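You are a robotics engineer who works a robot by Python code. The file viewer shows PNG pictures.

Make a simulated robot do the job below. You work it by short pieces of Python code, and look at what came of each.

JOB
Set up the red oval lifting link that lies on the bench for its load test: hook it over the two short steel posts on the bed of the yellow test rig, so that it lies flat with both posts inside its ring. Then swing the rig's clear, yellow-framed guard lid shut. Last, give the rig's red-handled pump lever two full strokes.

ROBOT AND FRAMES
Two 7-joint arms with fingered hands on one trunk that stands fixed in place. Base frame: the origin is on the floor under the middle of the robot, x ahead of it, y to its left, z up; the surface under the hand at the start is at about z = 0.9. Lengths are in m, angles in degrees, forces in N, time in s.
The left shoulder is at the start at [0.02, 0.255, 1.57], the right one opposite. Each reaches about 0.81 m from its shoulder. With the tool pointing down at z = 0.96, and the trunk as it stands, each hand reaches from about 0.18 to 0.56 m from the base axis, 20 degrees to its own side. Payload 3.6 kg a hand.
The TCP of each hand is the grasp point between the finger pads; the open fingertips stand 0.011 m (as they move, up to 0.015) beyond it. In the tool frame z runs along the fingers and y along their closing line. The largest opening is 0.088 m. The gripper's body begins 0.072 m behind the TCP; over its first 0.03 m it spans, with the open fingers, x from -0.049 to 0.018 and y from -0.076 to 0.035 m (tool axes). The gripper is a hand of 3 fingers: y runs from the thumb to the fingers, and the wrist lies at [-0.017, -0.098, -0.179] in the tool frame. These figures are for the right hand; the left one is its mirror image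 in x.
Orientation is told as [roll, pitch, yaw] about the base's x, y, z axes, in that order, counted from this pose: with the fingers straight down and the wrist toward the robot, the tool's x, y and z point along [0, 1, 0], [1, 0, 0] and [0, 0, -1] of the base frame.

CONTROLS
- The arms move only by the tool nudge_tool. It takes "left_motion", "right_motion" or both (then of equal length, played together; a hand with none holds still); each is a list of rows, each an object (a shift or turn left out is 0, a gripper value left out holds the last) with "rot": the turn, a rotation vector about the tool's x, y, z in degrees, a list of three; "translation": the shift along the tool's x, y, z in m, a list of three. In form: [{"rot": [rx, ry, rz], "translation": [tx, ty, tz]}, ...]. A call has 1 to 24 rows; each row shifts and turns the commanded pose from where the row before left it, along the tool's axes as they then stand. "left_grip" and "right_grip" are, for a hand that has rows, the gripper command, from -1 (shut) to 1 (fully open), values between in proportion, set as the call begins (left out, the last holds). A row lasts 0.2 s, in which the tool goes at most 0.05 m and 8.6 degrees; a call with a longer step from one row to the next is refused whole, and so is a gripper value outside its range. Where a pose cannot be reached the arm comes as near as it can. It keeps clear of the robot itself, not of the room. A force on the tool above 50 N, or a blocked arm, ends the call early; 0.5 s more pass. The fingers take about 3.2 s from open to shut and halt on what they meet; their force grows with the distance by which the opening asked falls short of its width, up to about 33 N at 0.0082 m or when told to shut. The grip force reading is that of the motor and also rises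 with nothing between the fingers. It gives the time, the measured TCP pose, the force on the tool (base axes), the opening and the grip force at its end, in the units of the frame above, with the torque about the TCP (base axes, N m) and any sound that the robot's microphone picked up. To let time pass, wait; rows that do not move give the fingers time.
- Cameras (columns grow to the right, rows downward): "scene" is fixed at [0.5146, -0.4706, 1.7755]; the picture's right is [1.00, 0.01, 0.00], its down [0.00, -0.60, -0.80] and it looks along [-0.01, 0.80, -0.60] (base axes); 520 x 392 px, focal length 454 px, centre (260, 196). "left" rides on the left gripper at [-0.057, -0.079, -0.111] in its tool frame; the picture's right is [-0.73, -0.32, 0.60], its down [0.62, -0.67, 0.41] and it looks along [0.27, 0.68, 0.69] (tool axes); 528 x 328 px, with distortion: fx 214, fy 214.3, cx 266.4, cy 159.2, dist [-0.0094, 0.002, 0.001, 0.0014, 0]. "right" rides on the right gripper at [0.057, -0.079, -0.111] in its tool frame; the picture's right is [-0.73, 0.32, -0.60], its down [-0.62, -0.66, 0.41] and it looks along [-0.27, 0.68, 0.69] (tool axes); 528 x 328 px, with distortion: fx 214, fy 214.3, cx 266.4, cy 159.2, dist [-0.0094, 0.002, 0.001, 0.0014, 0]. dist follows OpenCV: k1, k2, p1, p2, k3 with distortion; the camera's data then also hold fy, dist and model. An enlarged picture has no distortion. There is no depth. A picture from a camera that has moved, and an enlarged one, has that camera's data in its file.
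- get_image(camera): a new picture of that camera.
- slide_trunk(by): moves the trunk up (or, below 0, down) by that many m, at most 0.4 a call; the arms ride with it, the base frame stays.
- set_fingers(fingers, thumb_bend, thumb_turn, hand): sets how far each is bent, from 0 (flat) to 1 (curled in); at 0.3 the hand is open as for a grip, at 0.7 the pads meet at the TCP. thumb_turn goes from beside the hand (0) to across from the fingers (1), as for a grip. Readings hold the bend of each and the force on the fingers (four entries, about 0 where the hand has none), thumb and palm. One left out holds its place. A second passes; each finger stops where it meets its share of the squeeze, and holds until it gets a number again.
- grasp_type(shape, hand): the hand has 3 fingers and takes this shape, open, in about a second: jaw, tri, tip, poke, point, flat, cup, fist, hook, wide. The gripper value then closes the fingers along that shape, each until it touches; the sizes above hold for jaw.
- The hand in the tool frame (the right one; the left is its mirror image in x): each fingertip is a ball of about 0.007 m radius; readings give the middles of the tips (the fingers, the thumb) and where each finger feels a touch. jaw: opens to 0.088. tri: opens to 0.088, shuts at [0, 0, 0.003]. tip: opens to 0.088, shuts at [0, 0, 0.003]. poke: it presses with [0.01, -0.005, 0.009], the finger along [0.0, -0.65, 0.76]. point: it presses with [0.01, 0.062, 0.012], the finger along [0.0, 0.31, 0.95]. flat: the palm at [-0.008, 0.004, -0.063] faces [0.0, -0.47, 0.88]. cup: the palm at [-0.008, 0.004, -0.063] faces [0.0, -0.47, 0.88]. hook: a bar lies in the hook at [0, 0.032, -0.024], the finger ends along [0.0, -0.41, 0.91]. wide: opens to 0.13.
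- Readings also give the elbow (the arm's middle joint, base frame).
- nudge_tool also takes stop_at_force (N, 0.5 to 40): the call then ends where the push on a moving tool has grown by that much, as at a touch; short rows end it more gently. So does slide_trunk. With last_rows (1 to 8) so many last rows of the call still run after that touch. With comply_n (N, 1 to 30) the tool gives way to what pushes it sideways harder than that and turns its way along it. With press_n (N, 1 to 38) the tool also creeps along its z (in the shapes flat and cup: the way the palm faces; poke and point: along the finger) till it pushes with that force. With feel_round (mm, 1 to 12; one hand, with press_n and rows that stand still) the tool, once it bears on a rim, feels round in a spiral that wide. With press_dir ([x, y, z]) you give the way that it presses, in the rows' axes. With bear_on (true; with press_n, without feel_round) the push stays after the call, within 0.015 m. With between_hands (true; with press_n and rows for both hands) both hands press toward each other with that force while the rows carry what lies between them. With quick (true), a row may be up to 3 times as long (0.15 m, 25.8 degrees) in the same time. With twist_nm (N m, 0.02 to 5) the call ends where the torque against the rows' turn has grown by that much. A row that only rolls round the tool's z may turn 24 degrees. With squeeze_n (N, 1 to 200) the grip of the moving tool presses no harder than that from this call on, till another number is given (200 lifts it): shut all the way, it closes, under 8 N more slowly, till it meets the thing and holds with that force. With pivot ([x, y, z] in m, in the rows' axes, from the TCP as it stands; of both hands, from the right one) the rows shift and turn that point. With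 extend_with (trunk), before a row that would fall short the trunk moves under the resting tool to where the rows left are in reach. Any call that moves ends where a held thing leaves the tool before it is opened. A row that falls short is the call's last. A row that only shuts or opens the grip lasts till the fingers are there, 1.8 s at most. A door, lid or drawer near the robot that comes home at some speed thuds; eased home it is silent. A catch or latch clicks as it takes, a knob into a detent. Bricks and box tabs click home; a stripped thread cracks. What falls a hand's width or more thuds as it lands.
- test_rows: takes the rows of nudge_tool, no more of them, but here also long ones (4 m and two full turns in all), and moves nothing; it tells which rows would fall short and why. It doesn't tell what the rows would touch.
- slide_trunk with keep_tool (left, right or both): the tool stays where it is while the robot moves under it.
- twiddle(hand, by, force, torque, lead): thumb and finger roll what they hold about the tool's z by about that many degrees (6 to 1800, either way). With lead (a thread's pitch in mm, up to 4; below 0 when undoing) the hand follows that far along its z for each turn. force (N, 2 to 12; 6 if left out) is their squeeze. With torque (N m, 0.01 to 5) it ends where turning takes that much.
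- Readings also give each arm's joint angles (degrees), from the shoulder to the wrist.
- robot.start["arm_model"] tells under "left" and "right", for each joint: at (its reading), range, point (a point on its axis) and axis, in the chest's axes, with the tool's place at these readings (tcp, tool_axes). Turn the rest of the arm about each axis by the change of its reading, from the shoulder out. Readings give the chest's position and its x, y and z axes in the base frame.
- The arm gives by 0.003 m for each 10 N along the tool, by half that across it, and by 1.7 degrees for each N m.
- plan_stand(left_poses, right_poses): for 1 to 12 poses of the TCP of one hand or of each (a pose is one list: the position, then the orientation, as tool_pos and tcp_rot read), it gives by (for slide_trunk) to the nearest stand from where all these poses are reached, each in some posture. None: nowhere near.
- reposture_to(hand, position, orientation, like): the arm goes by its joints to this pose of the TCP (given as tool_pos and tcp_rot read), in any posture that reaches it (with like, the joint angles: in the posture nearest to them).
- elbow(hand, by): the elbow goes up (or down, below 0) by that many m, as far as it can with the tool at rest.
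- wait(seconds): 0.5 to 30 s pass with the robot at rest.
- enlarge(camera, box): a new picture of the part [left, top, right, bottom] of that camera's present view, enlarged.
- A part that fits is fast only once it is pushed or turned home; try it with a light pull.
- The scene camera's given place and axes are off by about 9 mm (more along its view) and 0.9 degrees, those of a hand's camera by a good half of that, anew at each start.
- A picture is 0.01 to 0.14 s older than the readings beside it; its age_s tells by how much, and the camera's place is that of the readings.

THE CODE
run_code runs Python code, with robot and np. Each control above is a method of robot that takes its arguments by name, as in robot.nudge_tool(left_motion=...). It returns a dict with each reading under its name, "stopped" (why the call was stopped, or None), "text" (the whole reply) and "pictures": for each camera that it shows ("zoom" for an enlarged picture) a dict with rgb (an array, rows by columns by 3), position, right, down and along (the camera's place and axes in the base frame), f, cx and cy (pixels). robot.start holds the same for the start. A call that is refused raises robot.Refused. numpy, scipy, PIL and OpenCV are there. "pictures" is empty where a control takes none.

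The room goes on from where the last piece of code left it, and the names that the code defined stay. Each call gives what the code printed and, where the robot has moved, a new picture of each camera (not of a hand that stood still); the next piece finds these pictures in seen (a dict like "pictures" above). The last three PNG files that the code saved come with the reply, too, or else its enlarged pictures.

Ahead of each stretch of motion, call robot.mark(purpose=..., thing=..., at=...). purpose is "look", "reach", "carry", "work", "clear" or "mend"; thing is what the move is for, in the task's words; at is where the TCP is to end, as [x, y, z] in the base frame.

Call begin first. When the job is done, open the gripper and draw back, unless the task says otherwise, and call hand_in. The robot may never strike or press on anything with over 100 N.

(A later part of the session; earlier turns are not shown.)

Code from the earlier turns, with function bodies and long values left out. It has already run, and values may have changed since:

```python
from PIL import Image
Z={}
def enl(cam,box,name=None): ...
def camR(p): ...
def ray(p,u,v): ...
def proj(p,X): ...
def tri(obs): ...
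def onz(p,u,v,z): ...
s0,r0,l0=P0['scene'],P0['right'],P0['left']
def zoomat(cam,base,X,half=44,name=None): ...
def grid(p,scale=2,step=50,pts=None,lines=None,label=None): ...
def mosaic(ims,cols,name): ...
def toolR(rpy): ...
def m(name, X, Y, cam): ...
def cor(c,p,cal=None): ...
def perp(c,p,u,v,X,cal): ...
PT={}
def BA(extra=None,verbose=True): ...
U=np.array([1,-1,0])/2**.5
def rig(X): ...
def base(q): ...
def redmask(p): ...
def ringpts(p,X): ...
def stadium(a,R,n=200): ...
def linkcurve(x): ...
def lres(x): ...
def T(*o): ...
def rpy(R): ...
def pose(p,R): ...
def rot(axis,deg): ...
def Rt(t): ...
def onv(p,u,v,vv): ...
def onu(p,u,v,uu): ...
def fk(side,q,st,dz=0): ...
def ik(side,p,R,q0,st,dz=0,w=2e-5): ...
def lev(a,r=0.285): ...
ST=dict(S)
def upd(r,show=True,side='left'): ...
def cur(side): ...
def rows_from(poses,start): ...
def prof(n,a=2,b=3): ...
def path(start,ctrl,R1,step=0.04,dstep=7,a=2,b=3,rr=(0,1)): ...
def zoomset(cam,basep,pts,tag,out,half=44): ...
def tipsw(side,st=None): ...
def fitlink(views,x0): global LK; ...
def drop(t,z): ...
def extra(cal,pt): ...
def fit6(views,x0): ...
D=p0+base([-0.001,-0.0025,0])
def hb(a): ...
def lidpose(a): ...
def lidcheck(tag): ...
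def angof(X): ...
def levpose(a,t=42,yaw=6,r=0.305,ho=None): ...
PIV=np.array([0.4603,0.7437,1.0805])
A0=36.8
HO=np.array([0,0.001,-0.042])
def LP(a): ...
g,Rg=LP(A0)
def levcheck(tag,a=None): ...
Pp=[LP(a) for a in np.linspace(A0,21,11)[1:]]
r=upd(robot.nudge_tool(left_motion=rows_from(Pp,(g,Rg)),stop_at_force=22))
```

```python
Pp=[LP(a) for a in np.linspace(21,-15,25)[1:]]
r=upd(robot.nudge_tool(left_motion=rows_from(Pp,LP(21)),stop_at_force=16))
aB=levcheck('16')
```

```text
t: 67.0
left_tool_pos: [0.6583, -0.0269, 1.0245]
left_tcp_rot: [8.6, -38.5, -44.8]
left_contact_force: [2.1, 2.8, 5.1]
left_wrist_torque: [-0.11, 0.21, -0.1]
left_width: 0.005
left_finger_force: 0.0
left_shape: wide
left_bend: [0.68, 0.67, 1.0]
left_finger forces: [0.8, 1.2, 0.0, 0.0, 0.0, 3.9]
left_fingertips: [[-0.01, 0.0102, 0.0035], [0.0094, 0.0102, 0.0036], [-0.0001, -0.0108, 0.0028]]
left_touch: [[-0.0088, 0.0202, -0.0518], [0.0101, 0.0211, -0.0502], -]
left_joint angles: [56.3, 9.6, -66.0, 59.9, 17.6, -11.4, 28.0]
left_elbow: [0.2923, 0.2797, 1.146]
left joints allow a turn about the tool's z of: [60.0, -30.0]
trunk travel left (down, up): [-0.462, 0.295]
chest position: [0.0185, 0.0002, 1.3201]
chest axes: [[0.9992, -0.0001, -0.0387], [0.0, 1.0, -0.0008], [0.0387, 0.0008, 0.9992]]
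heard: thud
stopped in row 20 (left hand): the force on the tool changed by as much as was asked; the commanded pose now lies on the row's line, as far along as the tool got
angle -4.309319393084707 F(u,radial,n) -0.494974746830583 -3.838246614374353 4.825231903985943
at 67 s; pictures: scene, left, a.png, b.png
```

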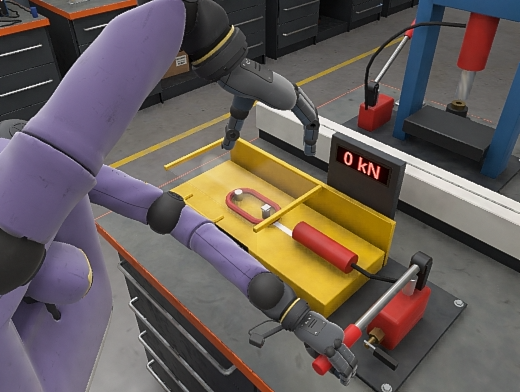

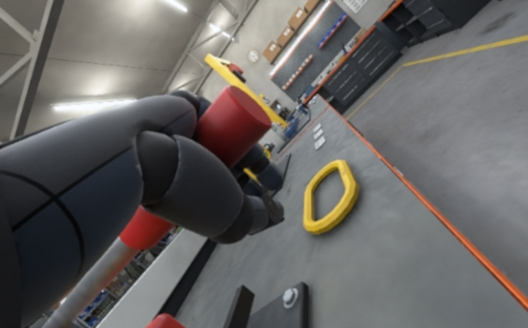

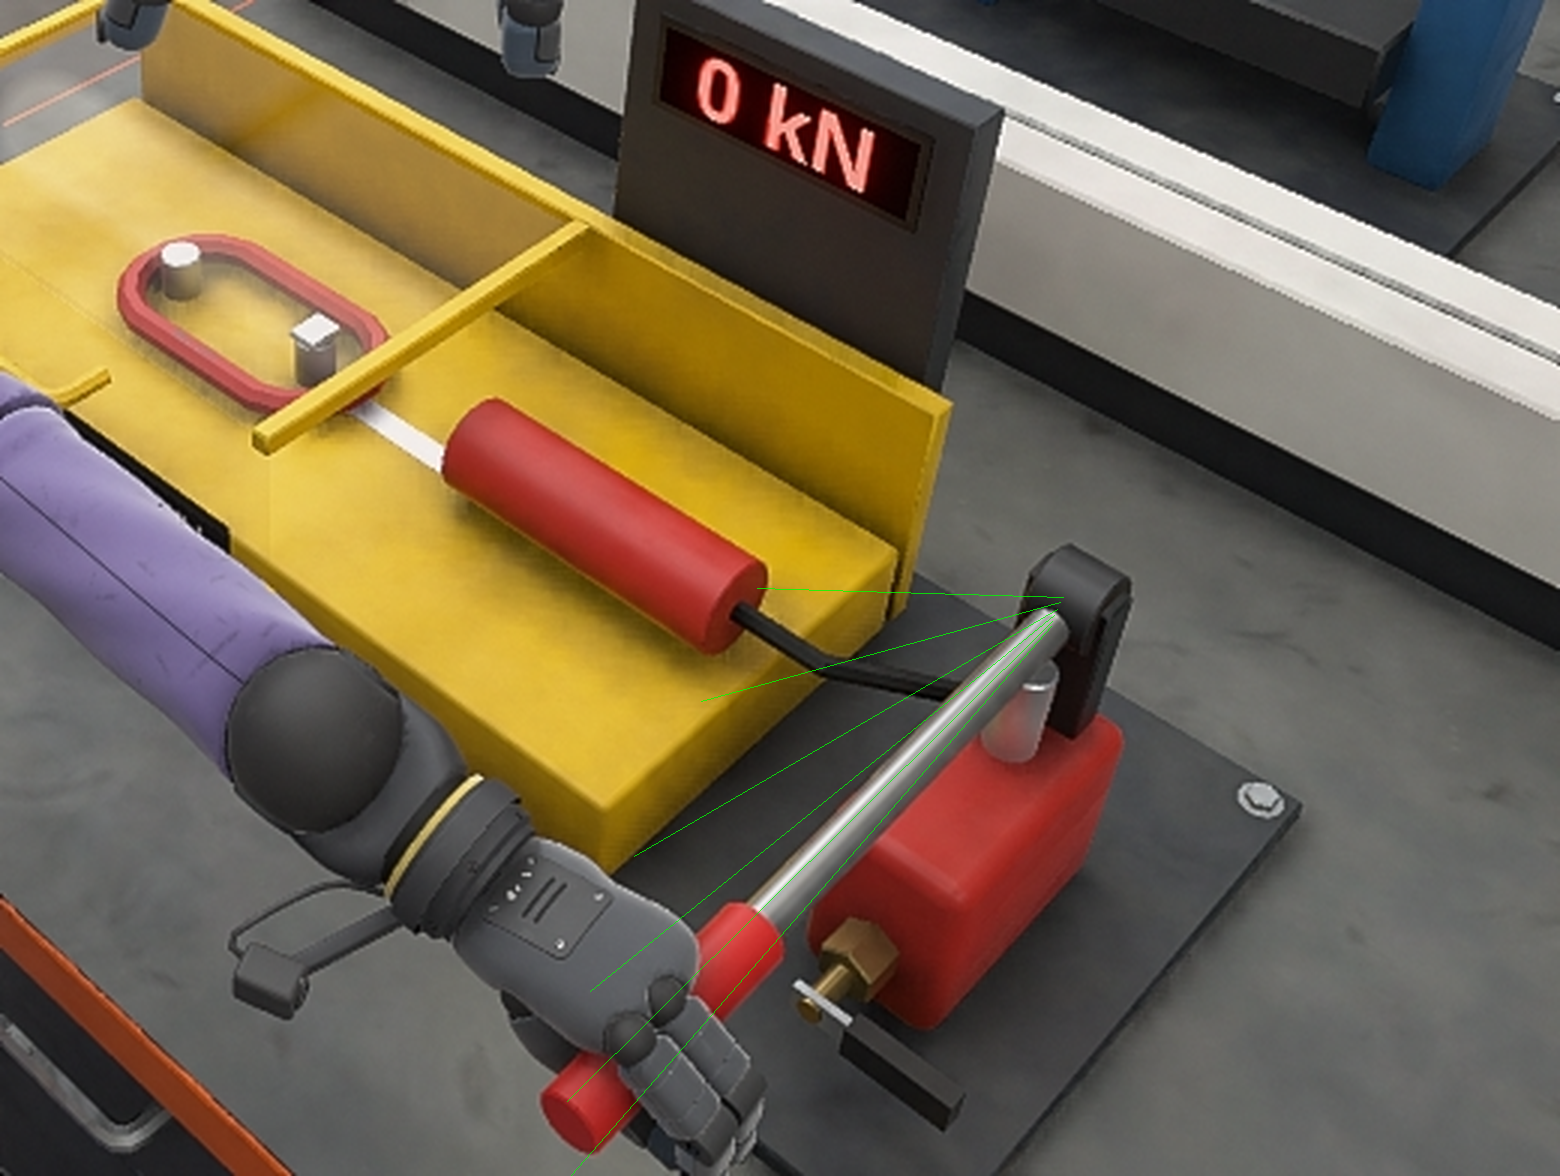

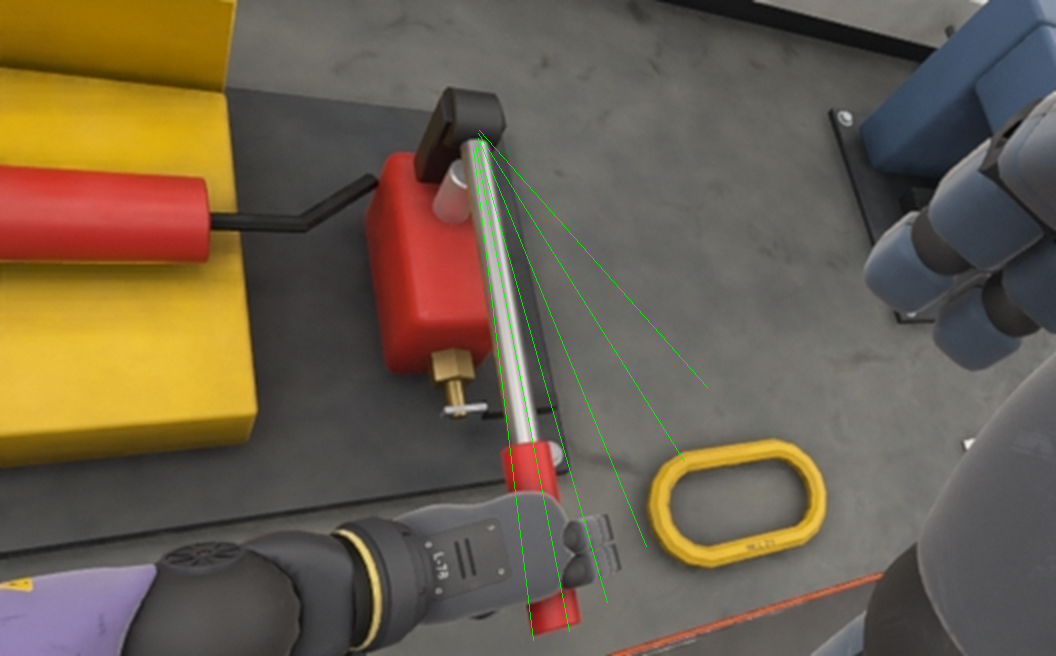

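```python
p=zoomat('scene',s0,D,half=44,name='s16_link');grid(cor('s',p),2,step=0).save('c.png')
print('post2',rig(PT['post2']))
robot.mark(purpose='work',thing='red-handled pump lever',at=LP(A0)[0].tolist())
Pp=[LP(a) for a in aB+(A0-aB)*prof(12,2,3)]
r=upd(robot.nudge_tool(left_motion=rows_from(Pp,cur('left'))))
aT=levcheck('17')
```

```text
post2 [0.0193 0.7037 1.0057]
t: 69.8
left_tool_pos: [0.6817, -0.0063, 1.232]
left_tcp_rot: [-40.9, -26.7, -15.8]
left_contact_force: [0.1, 0.0, 0.0]
left_wrist_torque: [0.02, 0.05, 0.0]
left_width: 0.0047
left_finger_force: 0.1
left_shape: wide
left_bend: [0.67, 0.67, 1.0]
left_finger forces: [0.1, 0.0, 0.0, 0.1, 0.0, 0.0]
left_fingertips: [[-0.01, 0.0102, 0.0035], [0.0094, 0.0102, 0.0036], [-0.0001, -0.0108, 0.0028]]
left_joint angles: [80.0, 16.6, -68.8, 59.8, 90.8, -26.2, 16.7]
left_elbow: [0.3378, 0.3187, 1.2675]
left joints allow a turn about the tool's z of: [0.0, 0.0]
trunk travel left (down, up): [-0.462, 0.295]
chest position: [0.019, -0.0002, 1.3206]
chest axes: [[0.9992, -0.0001, -0.039], [0.0, 1.0, -0.0004], [0.039, 0.0004, 0.9992]]
angle 35.949246969661694 F(u,radial,n) 0.07071067811865475 -0.05724293437865148 0.04151200385095135
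at 70 s; pictures: scene, left, c.png, a.png, b.png
```

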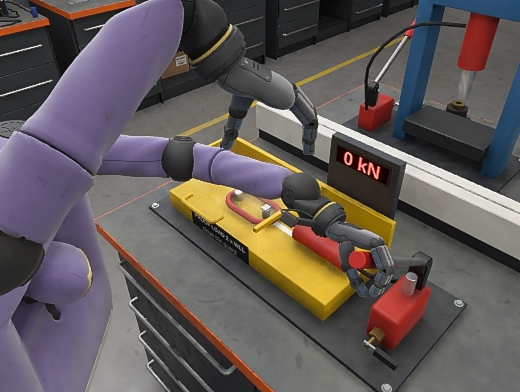

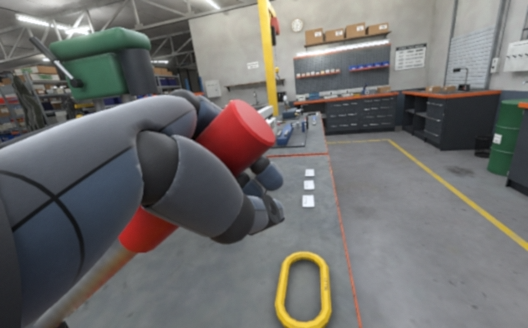

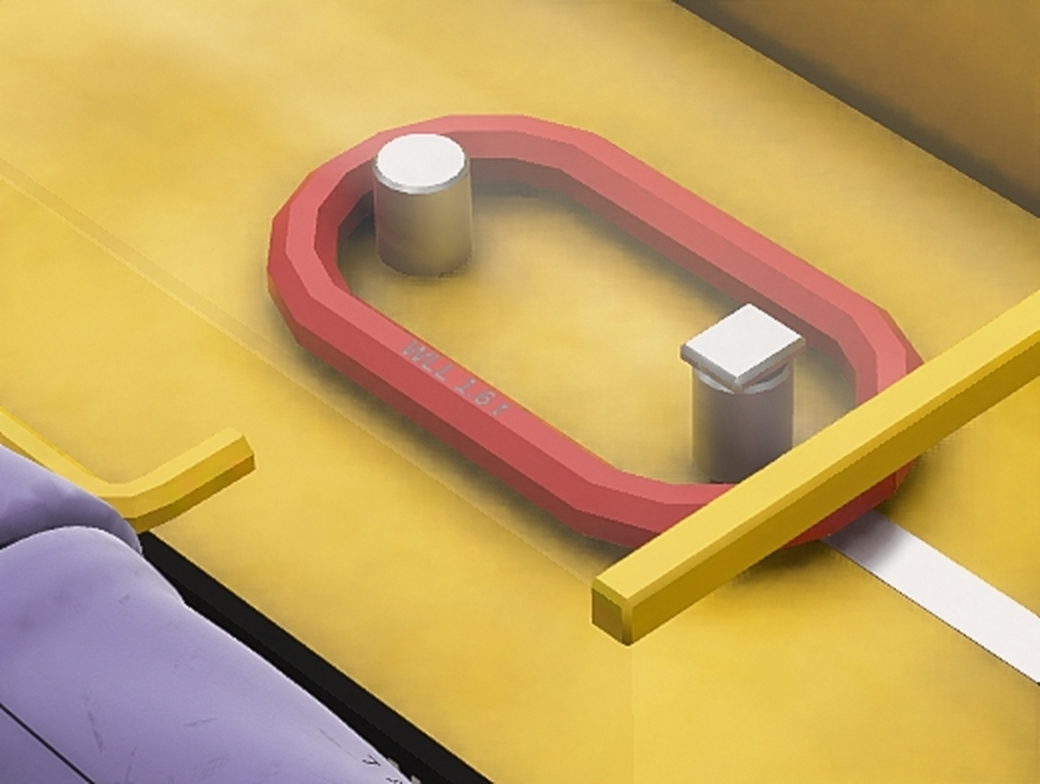

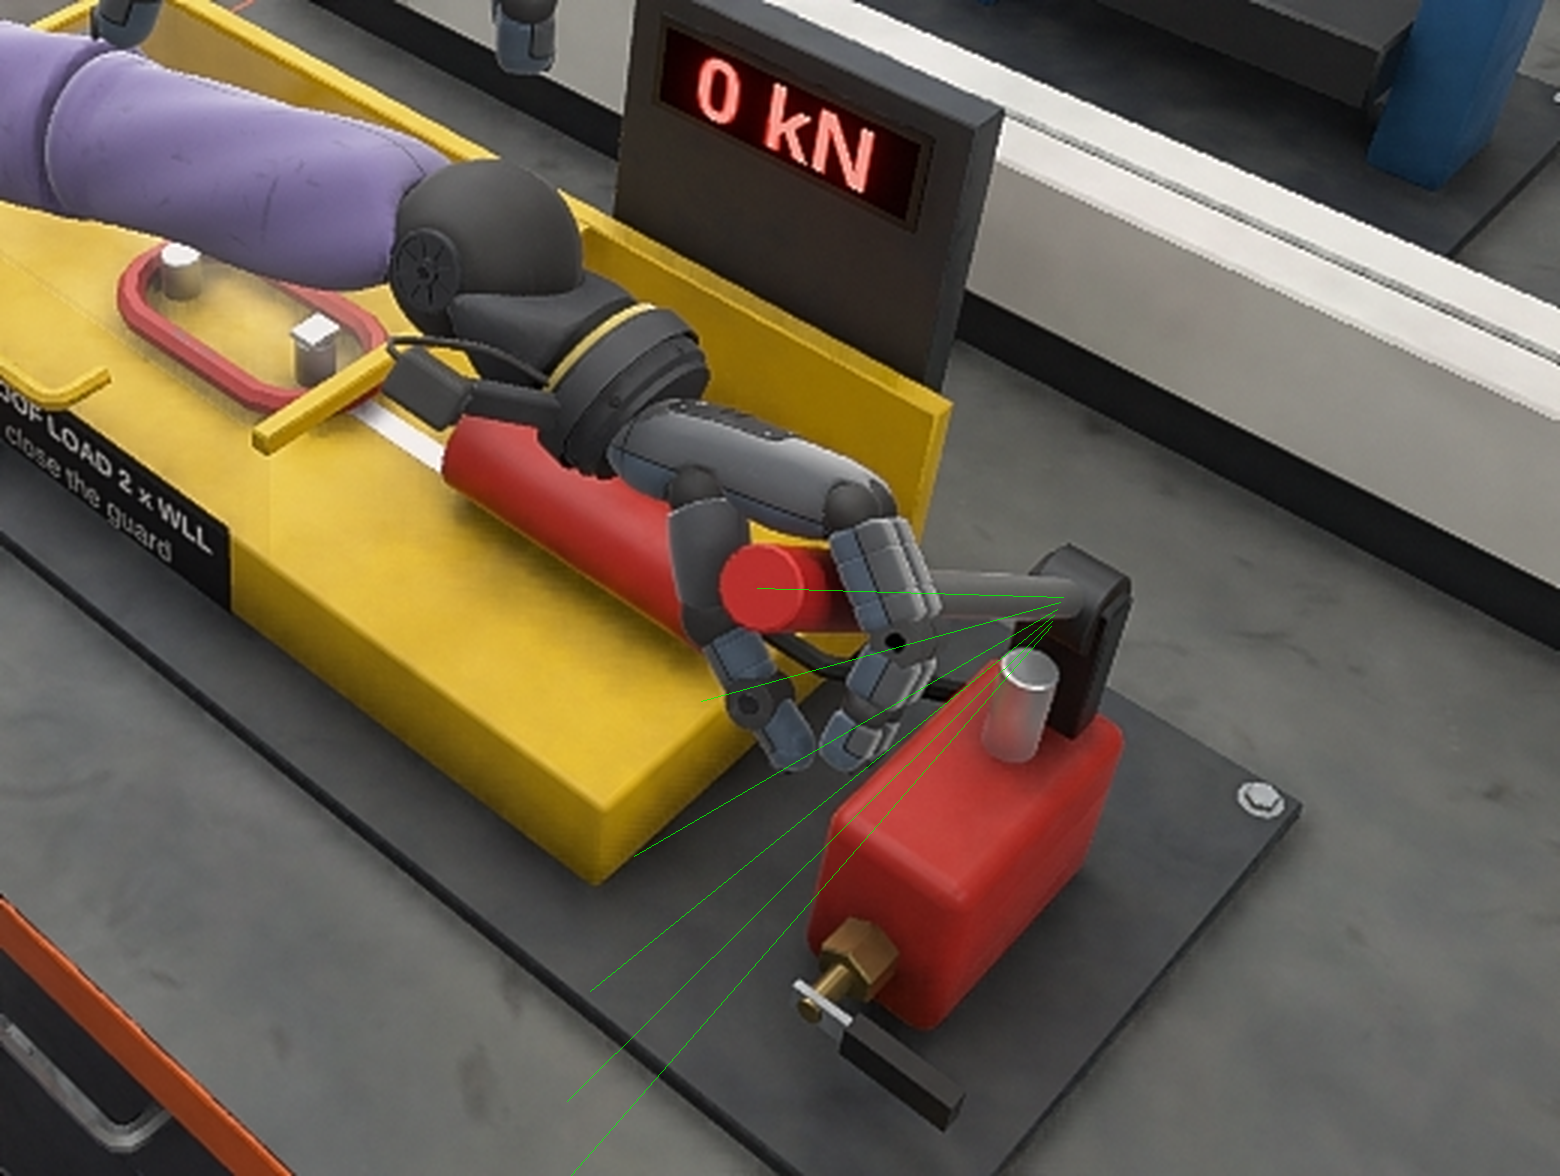

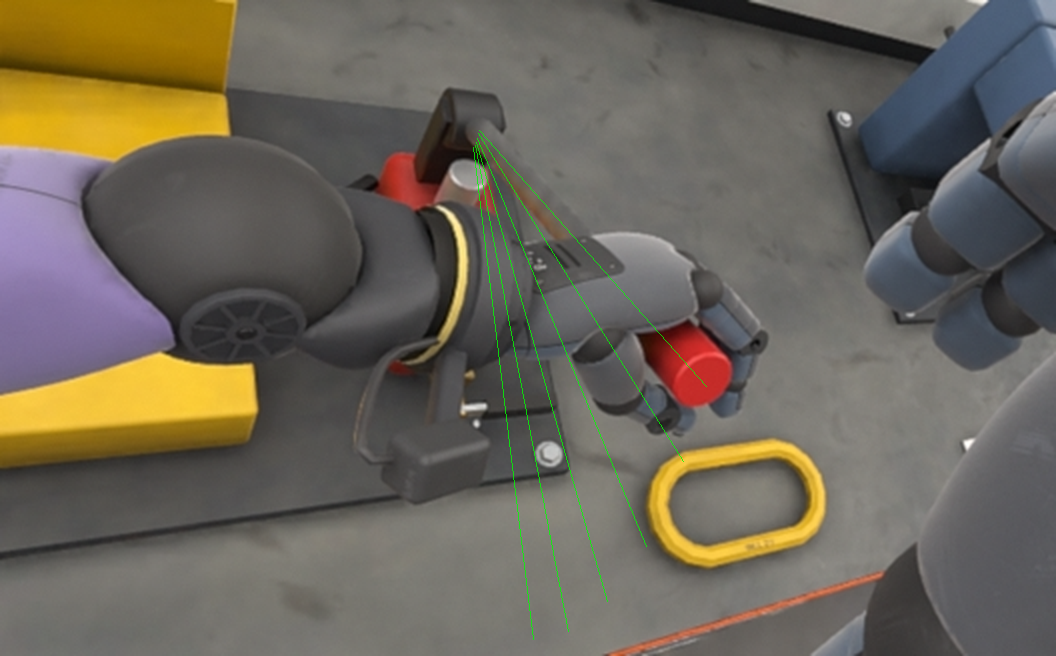

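```python
robot.mark(purpose='work',thing='red-handled pump lever',at=LP(-5)[0].tolist())
Pp=[LP(a) for a in aT+(-1.5-aT)*prof(19,1,1)]
r=upd(robot.nudge_tool(left_motion=rows_from(Pp,cur('left'))),show=False)
print(r['stopped'],rig(ST['left_tool_pos']),ST['left_contact_force'],[l for l in r['text'].split('\n') if 'heard' in l])
if not r['stopped'] and np.linalg.norm(ST['left_contact_force'])<25:
    P2=[LP(a) for a in np.arange(-2.5,-11,-0.9)]
    r=upd(robot.nudge_tool(left_motion=rows_from(P2,Pp[-1]),stop_at_force=14))
aB=levcheck('18')
p=zoomat('scene',s0,D,half=44,name='s18_link');grid(cor('s',p),2,step=0).save('c.png')
```

```text
None [0.4841 0.4411 1.0418] [2.3, -0.8, 3.6] []
t: 76.1
left_tool_pos: [0.6591, -0.0282, 1.0241]
left_tcp_rot: [9.1, -38.5, -44.7]
left_contact_force: [2.2, 1.1, 4.5]
left_wrist_torque: [-0.05, 0.21, -0.06]
left_width: 0.0054
left_finger_force: 0.0
left_shape: wide
left_bend: [0.68, 0.67, 1.0]
left_finger forces: [1.0, 1.4, 0.0, 0.1, 0.1, 3.4]
left_fingertips: [[-0.01, 0.0102, 0.0035], [0.0094, 0.0102, 0.0036], [-0.0001, -0.0108, 0.0028]]
left_touch: [[-0.0096, 0.0196, -0.0514], [0.0099, 0.0209, -0.049], -]
left_joint angles: [55.4, 9.3, -64.4, 60.4, 17.4, -12.2, 26.3]
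left_elbow: [0.2941, 0.2799, 1.1407]
left joints allow a turn about the tool's z of: [60.0, -30.0]
trunk travel left (down, up): [-0.462, 0.295]
chest position: [0.0184, -0.0001, 1.3199]
chest axes: [[0.9992, 0.0, -0.0387], [-0.0001, 1.0, -0.0006], [0.0387, 0.0006, 0.9992]]
heard: thud
stopped in row 8 (left hand): the force on the tool changed by as much as was asked; the commanded pose now lies on the row's line, as far along as the tool got
angle -4.381738772507353 F(u,radial,n) 0.7778174593052023 -2.670437657127055 4.308568523233414
at 76 s; pictures: scene, left, a.png, b.png, c.png
```

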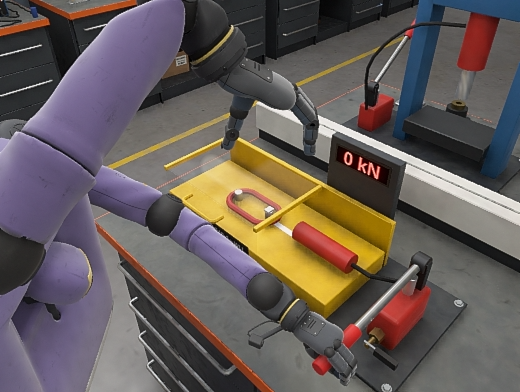

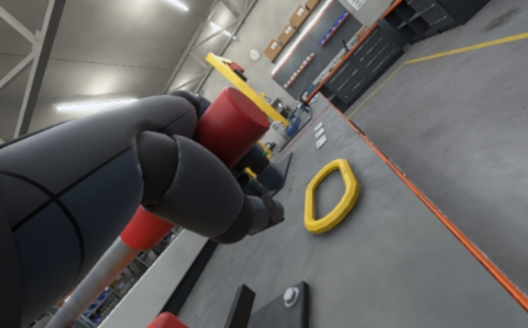

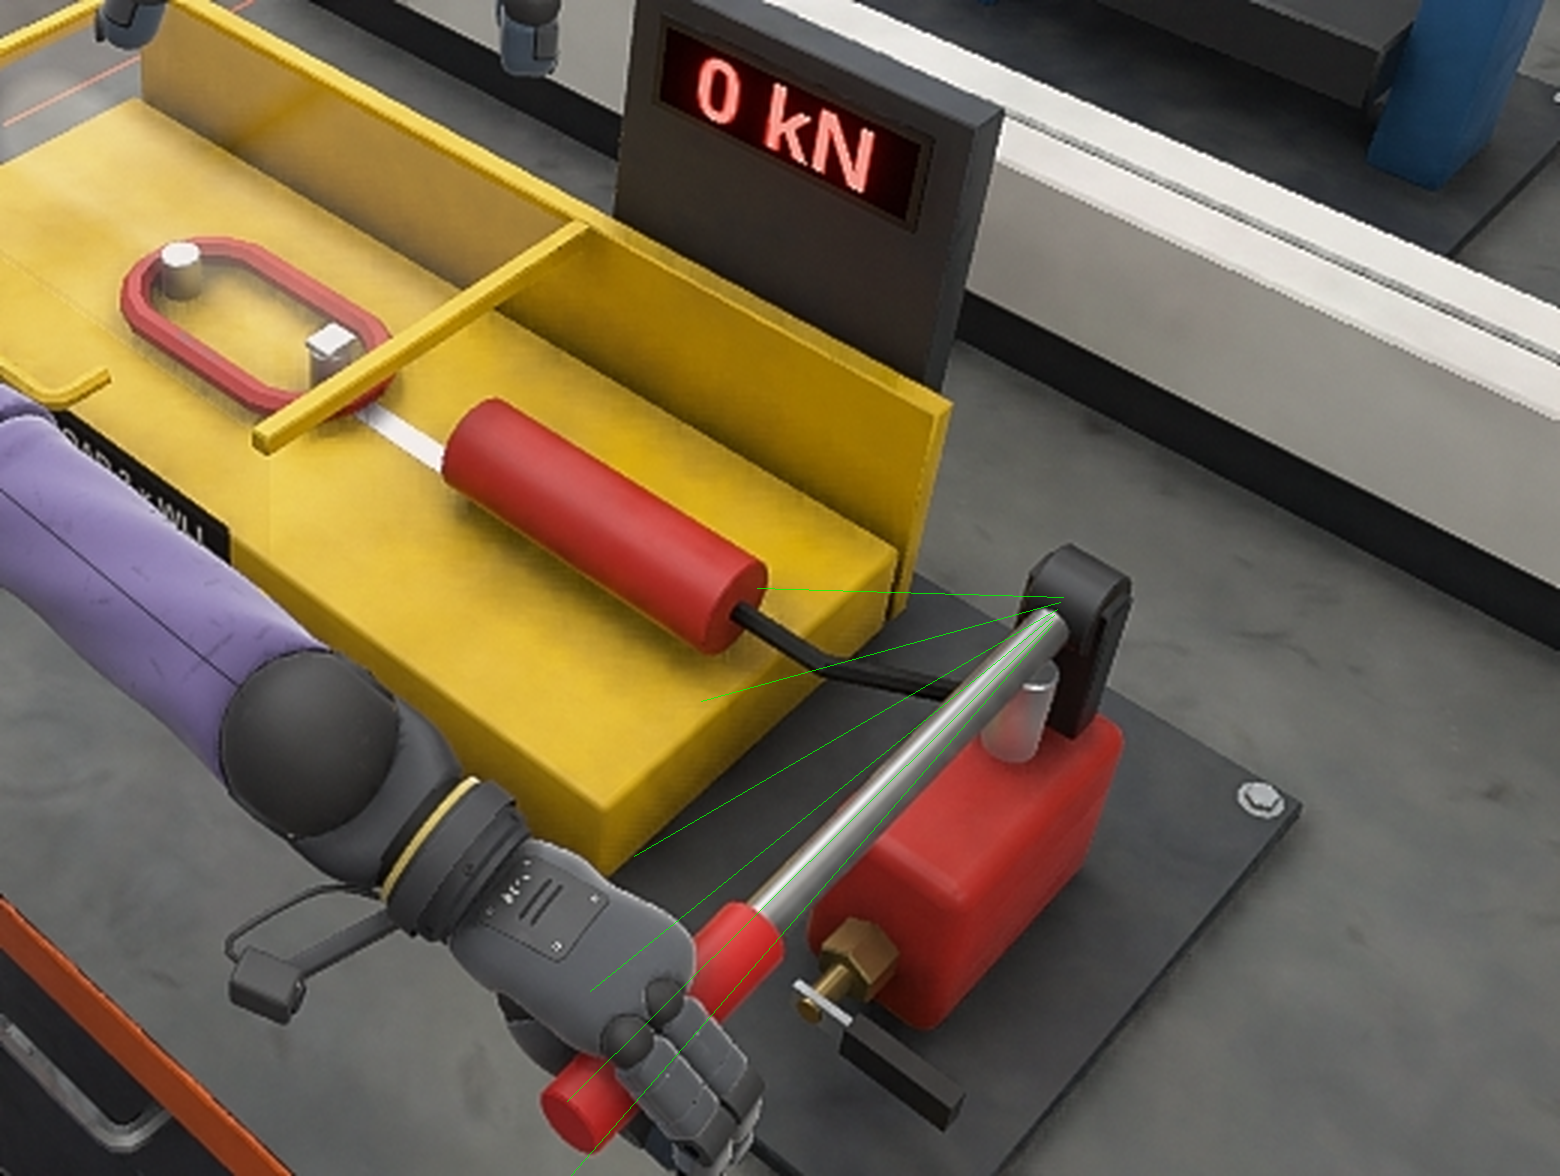

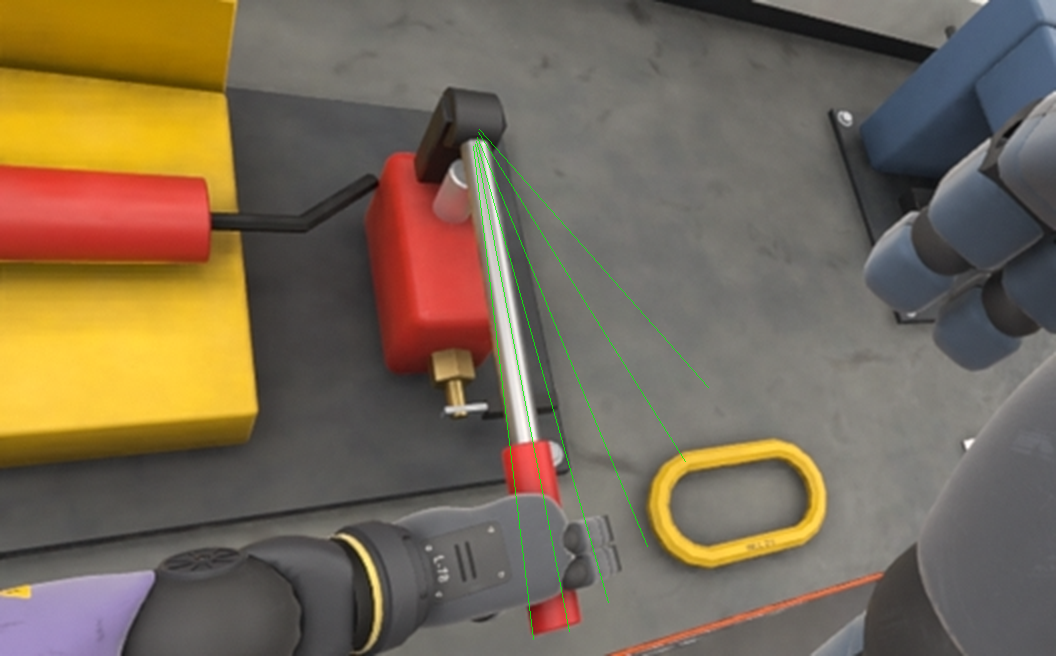

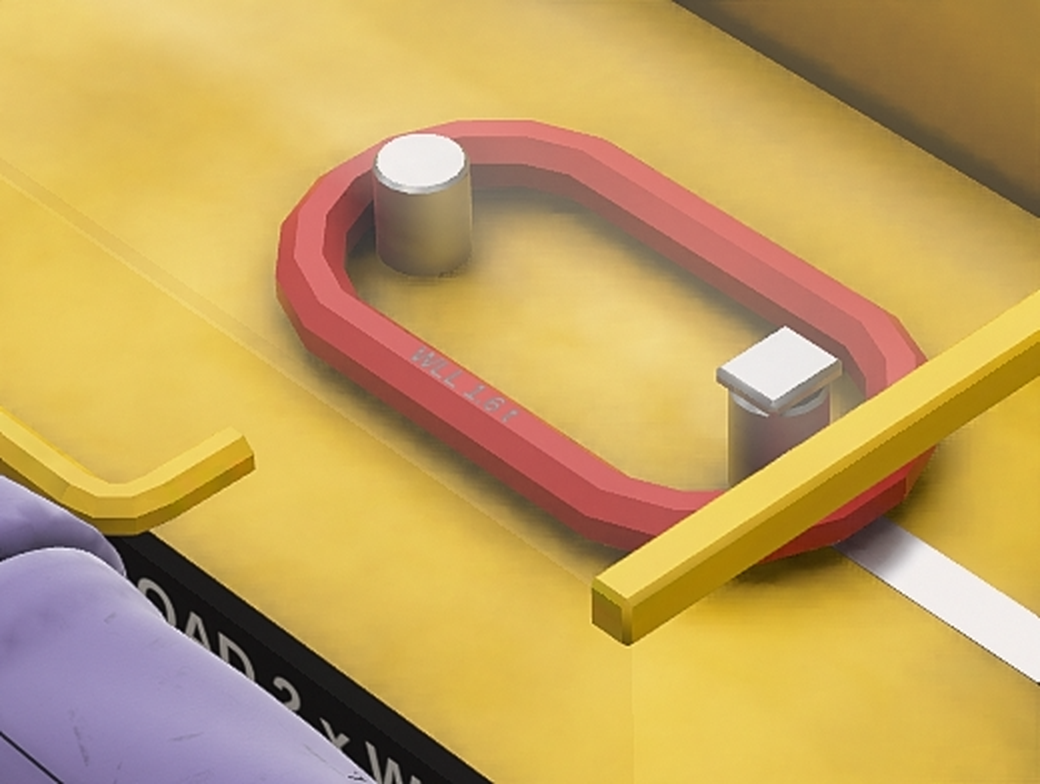

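```python
robot.mark(purpose='work',thing='red-handled pump lever',at=LP(A0+0.5)[0].tolist())
Pp=[LP(a) for a in aB+(A0+0.5-aB)*prof(12,2,3)]
r=upd(robot.nudge_tool(left_motion=rows_from(Pp,cur('left')),left_grip=0.4),show=False)
print(r['stopped'],ST['left_width'],ST['left_contact_force'],ST['left_finger forces'],[l for l in r['text'].split('\n') if 'heard' in l])
if not r['stopped'] and ST['left_width']>0.06:
    p0,Rc=cur('left');E=p0-0.11*Rc[:,2]-0.07*U
    Pp=path((p0,Rc),[p0-0.10*Rc[:,2],E],Rc,step=0.035,a=2,b=3)
    rows=rows_from(Pp,cur('left'));t=robot.test_rows(left_motion=rows)['text'];print(t,rig(E))
    if t.startswith('every row'):
        robot.mark(purpose='clear',thing='red-handled pump lever',at=E.tolist())
        r=upd(robot.nudge_tool(left_motion=rows,left_grip=1))
p=robot.enlarge(camera='scene',box=[140,120,480,380])['pictures']['zoom'];grid(cor('s',p),3,step=0,lines=[[lev(A0,0.02),lev(A0,0.345)]]).save('a.png')
p=zoomat('scene',s0,D,half=44,name='s19_link');grid(cor('s',p),2,step=0).save('c.png')
Image.fromarray(robot.get_image(camera='right')['pictures']['right']['rgb']).save('b.png')
```

```text
None 0.092 [-0.5, -0.5, 1.1] [0.0, 0.1, 0.0, 0.1, 0.0, 0.0] []
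every row is in reach
left fingertips at the last pose, as now bent (base frame): [[0.657, 0.104, 1.337], [0.667, 0.117, 1.325], [0.571, 0.139, 1.285]] [0.3466 0.5262 1.3083]
t: 81.0
left_tool_pos: [0.6159, 0.1264, 1.3097]
left_tcp_rot: [-41.2, -26.2, -16.0]
left_contact_force: [0.8, -0.3, 0.2]
left_wrist_torque: [-0.02, -0.02, 0.02]
left_width: 0.1292
left_finger_force: 0.1
left_shape: wide
left_bend: [0.15, 0.0, 1.0]
left_finger forces: [0.0, 0.0, 0.1, 0.0, 0.0, 0.1]
left_fingertips: [[-0.0104, 0.0719, -0.0112], [0.0101, 0.0725, -0.0114], [-0.0014, -0.0714, -0.0131]]
left_joint angles: [81.9, 41.8, -62.9, 85.2, 95.4, -36.3, 22.9]
left_elbow: [0.2802, 0.443, 1.2871]
left joints allow a turn about the tool's z of: [70.0, -130.0]
trunk travel left (down, up): [-0.462, 0.295]
chest position: [0.0184, 0.0008, 1.3207]
chest axes: [[0.9993, 0.0, -0.0387], [0.0, 1.0, -0.001], [0.0387, 0.001, 0.9993]]
at 81 s; pictures: scene, left, a.png, c.png, b.png
```

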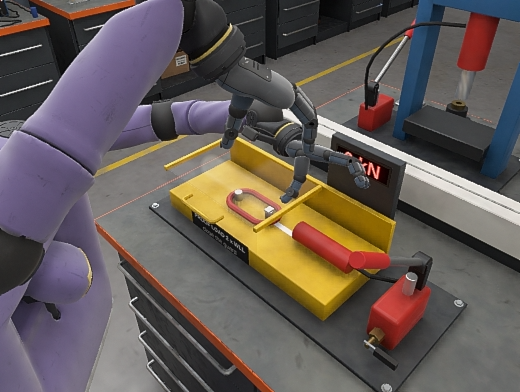

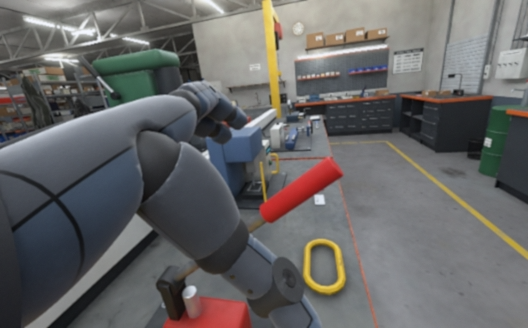

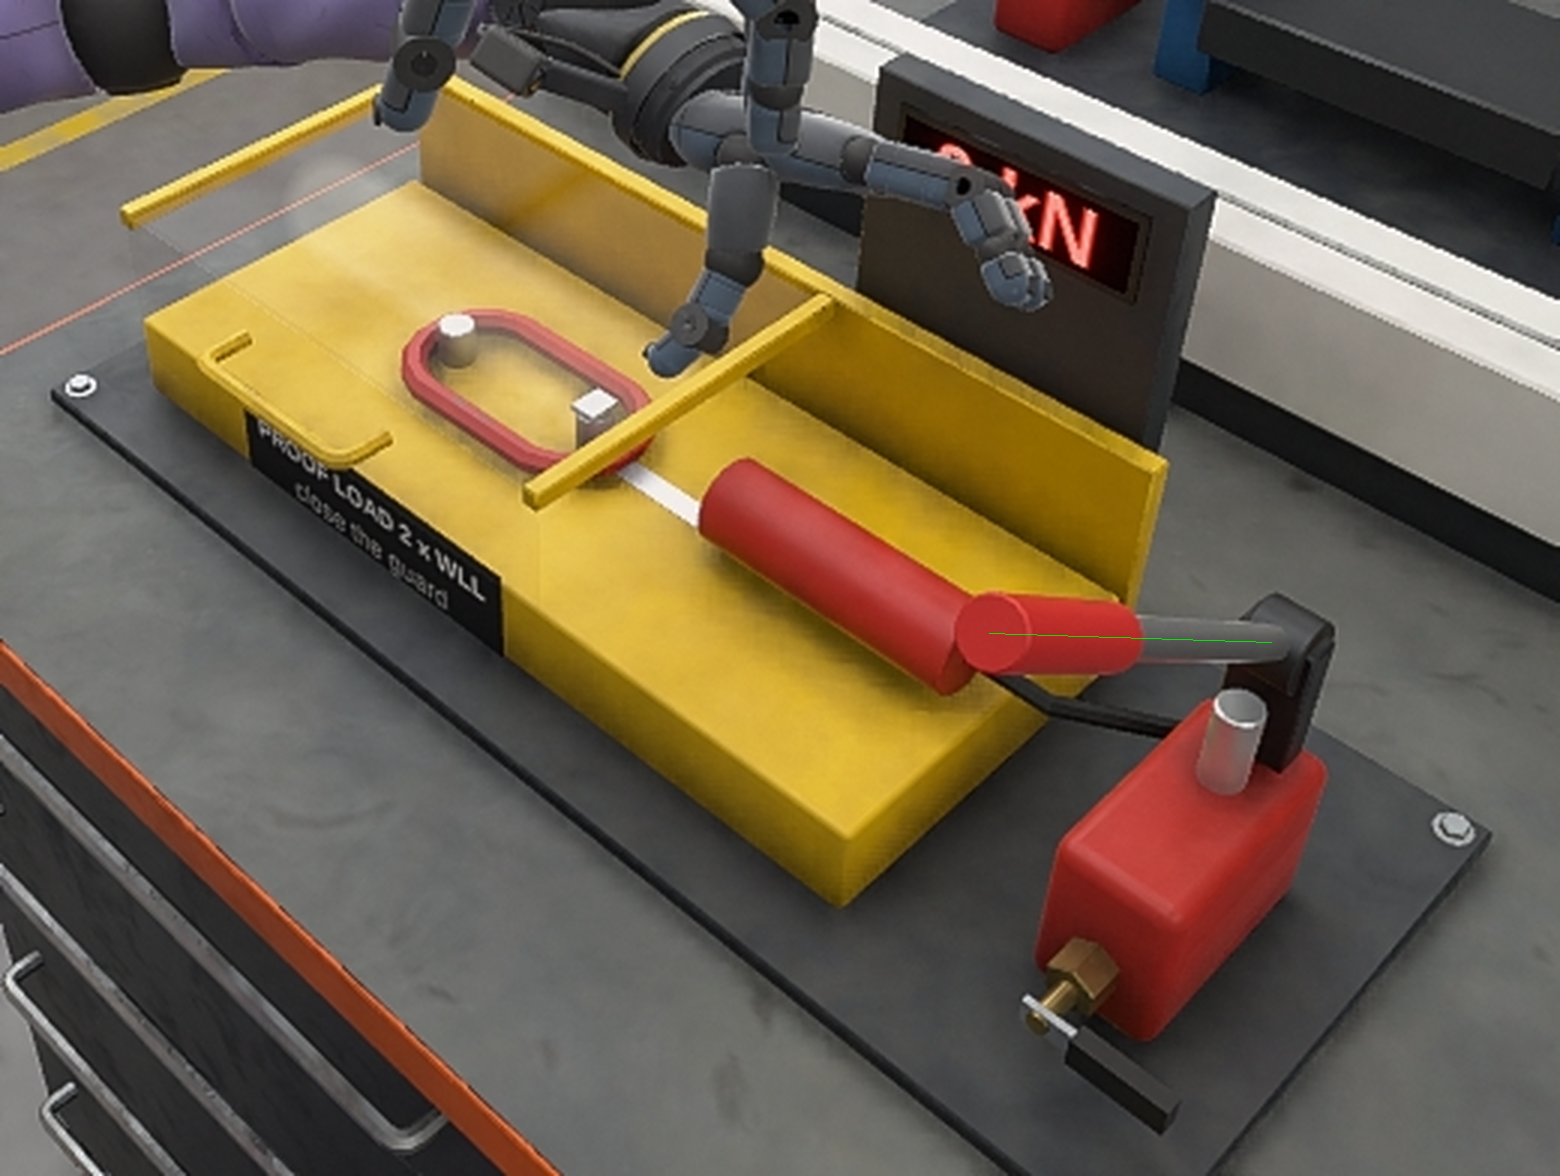

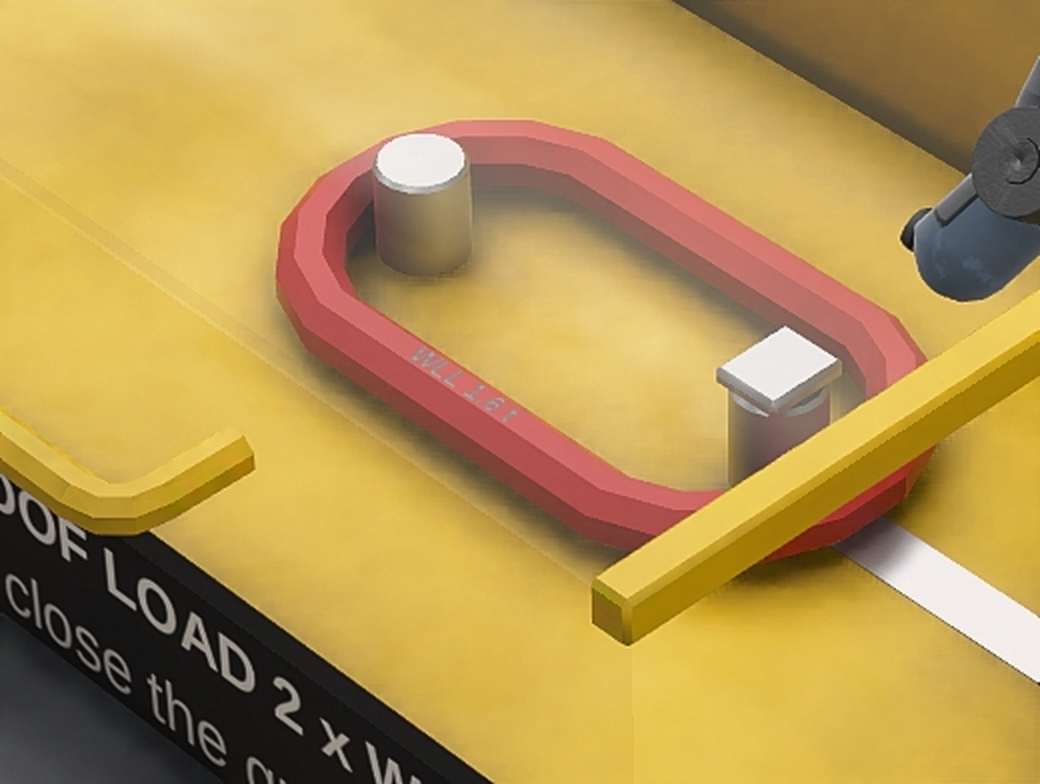

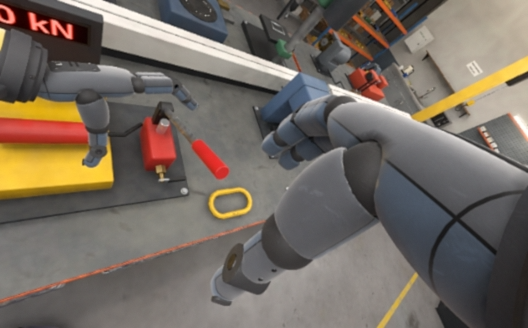

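Request:
hand_in()

```text
Handed in.
```

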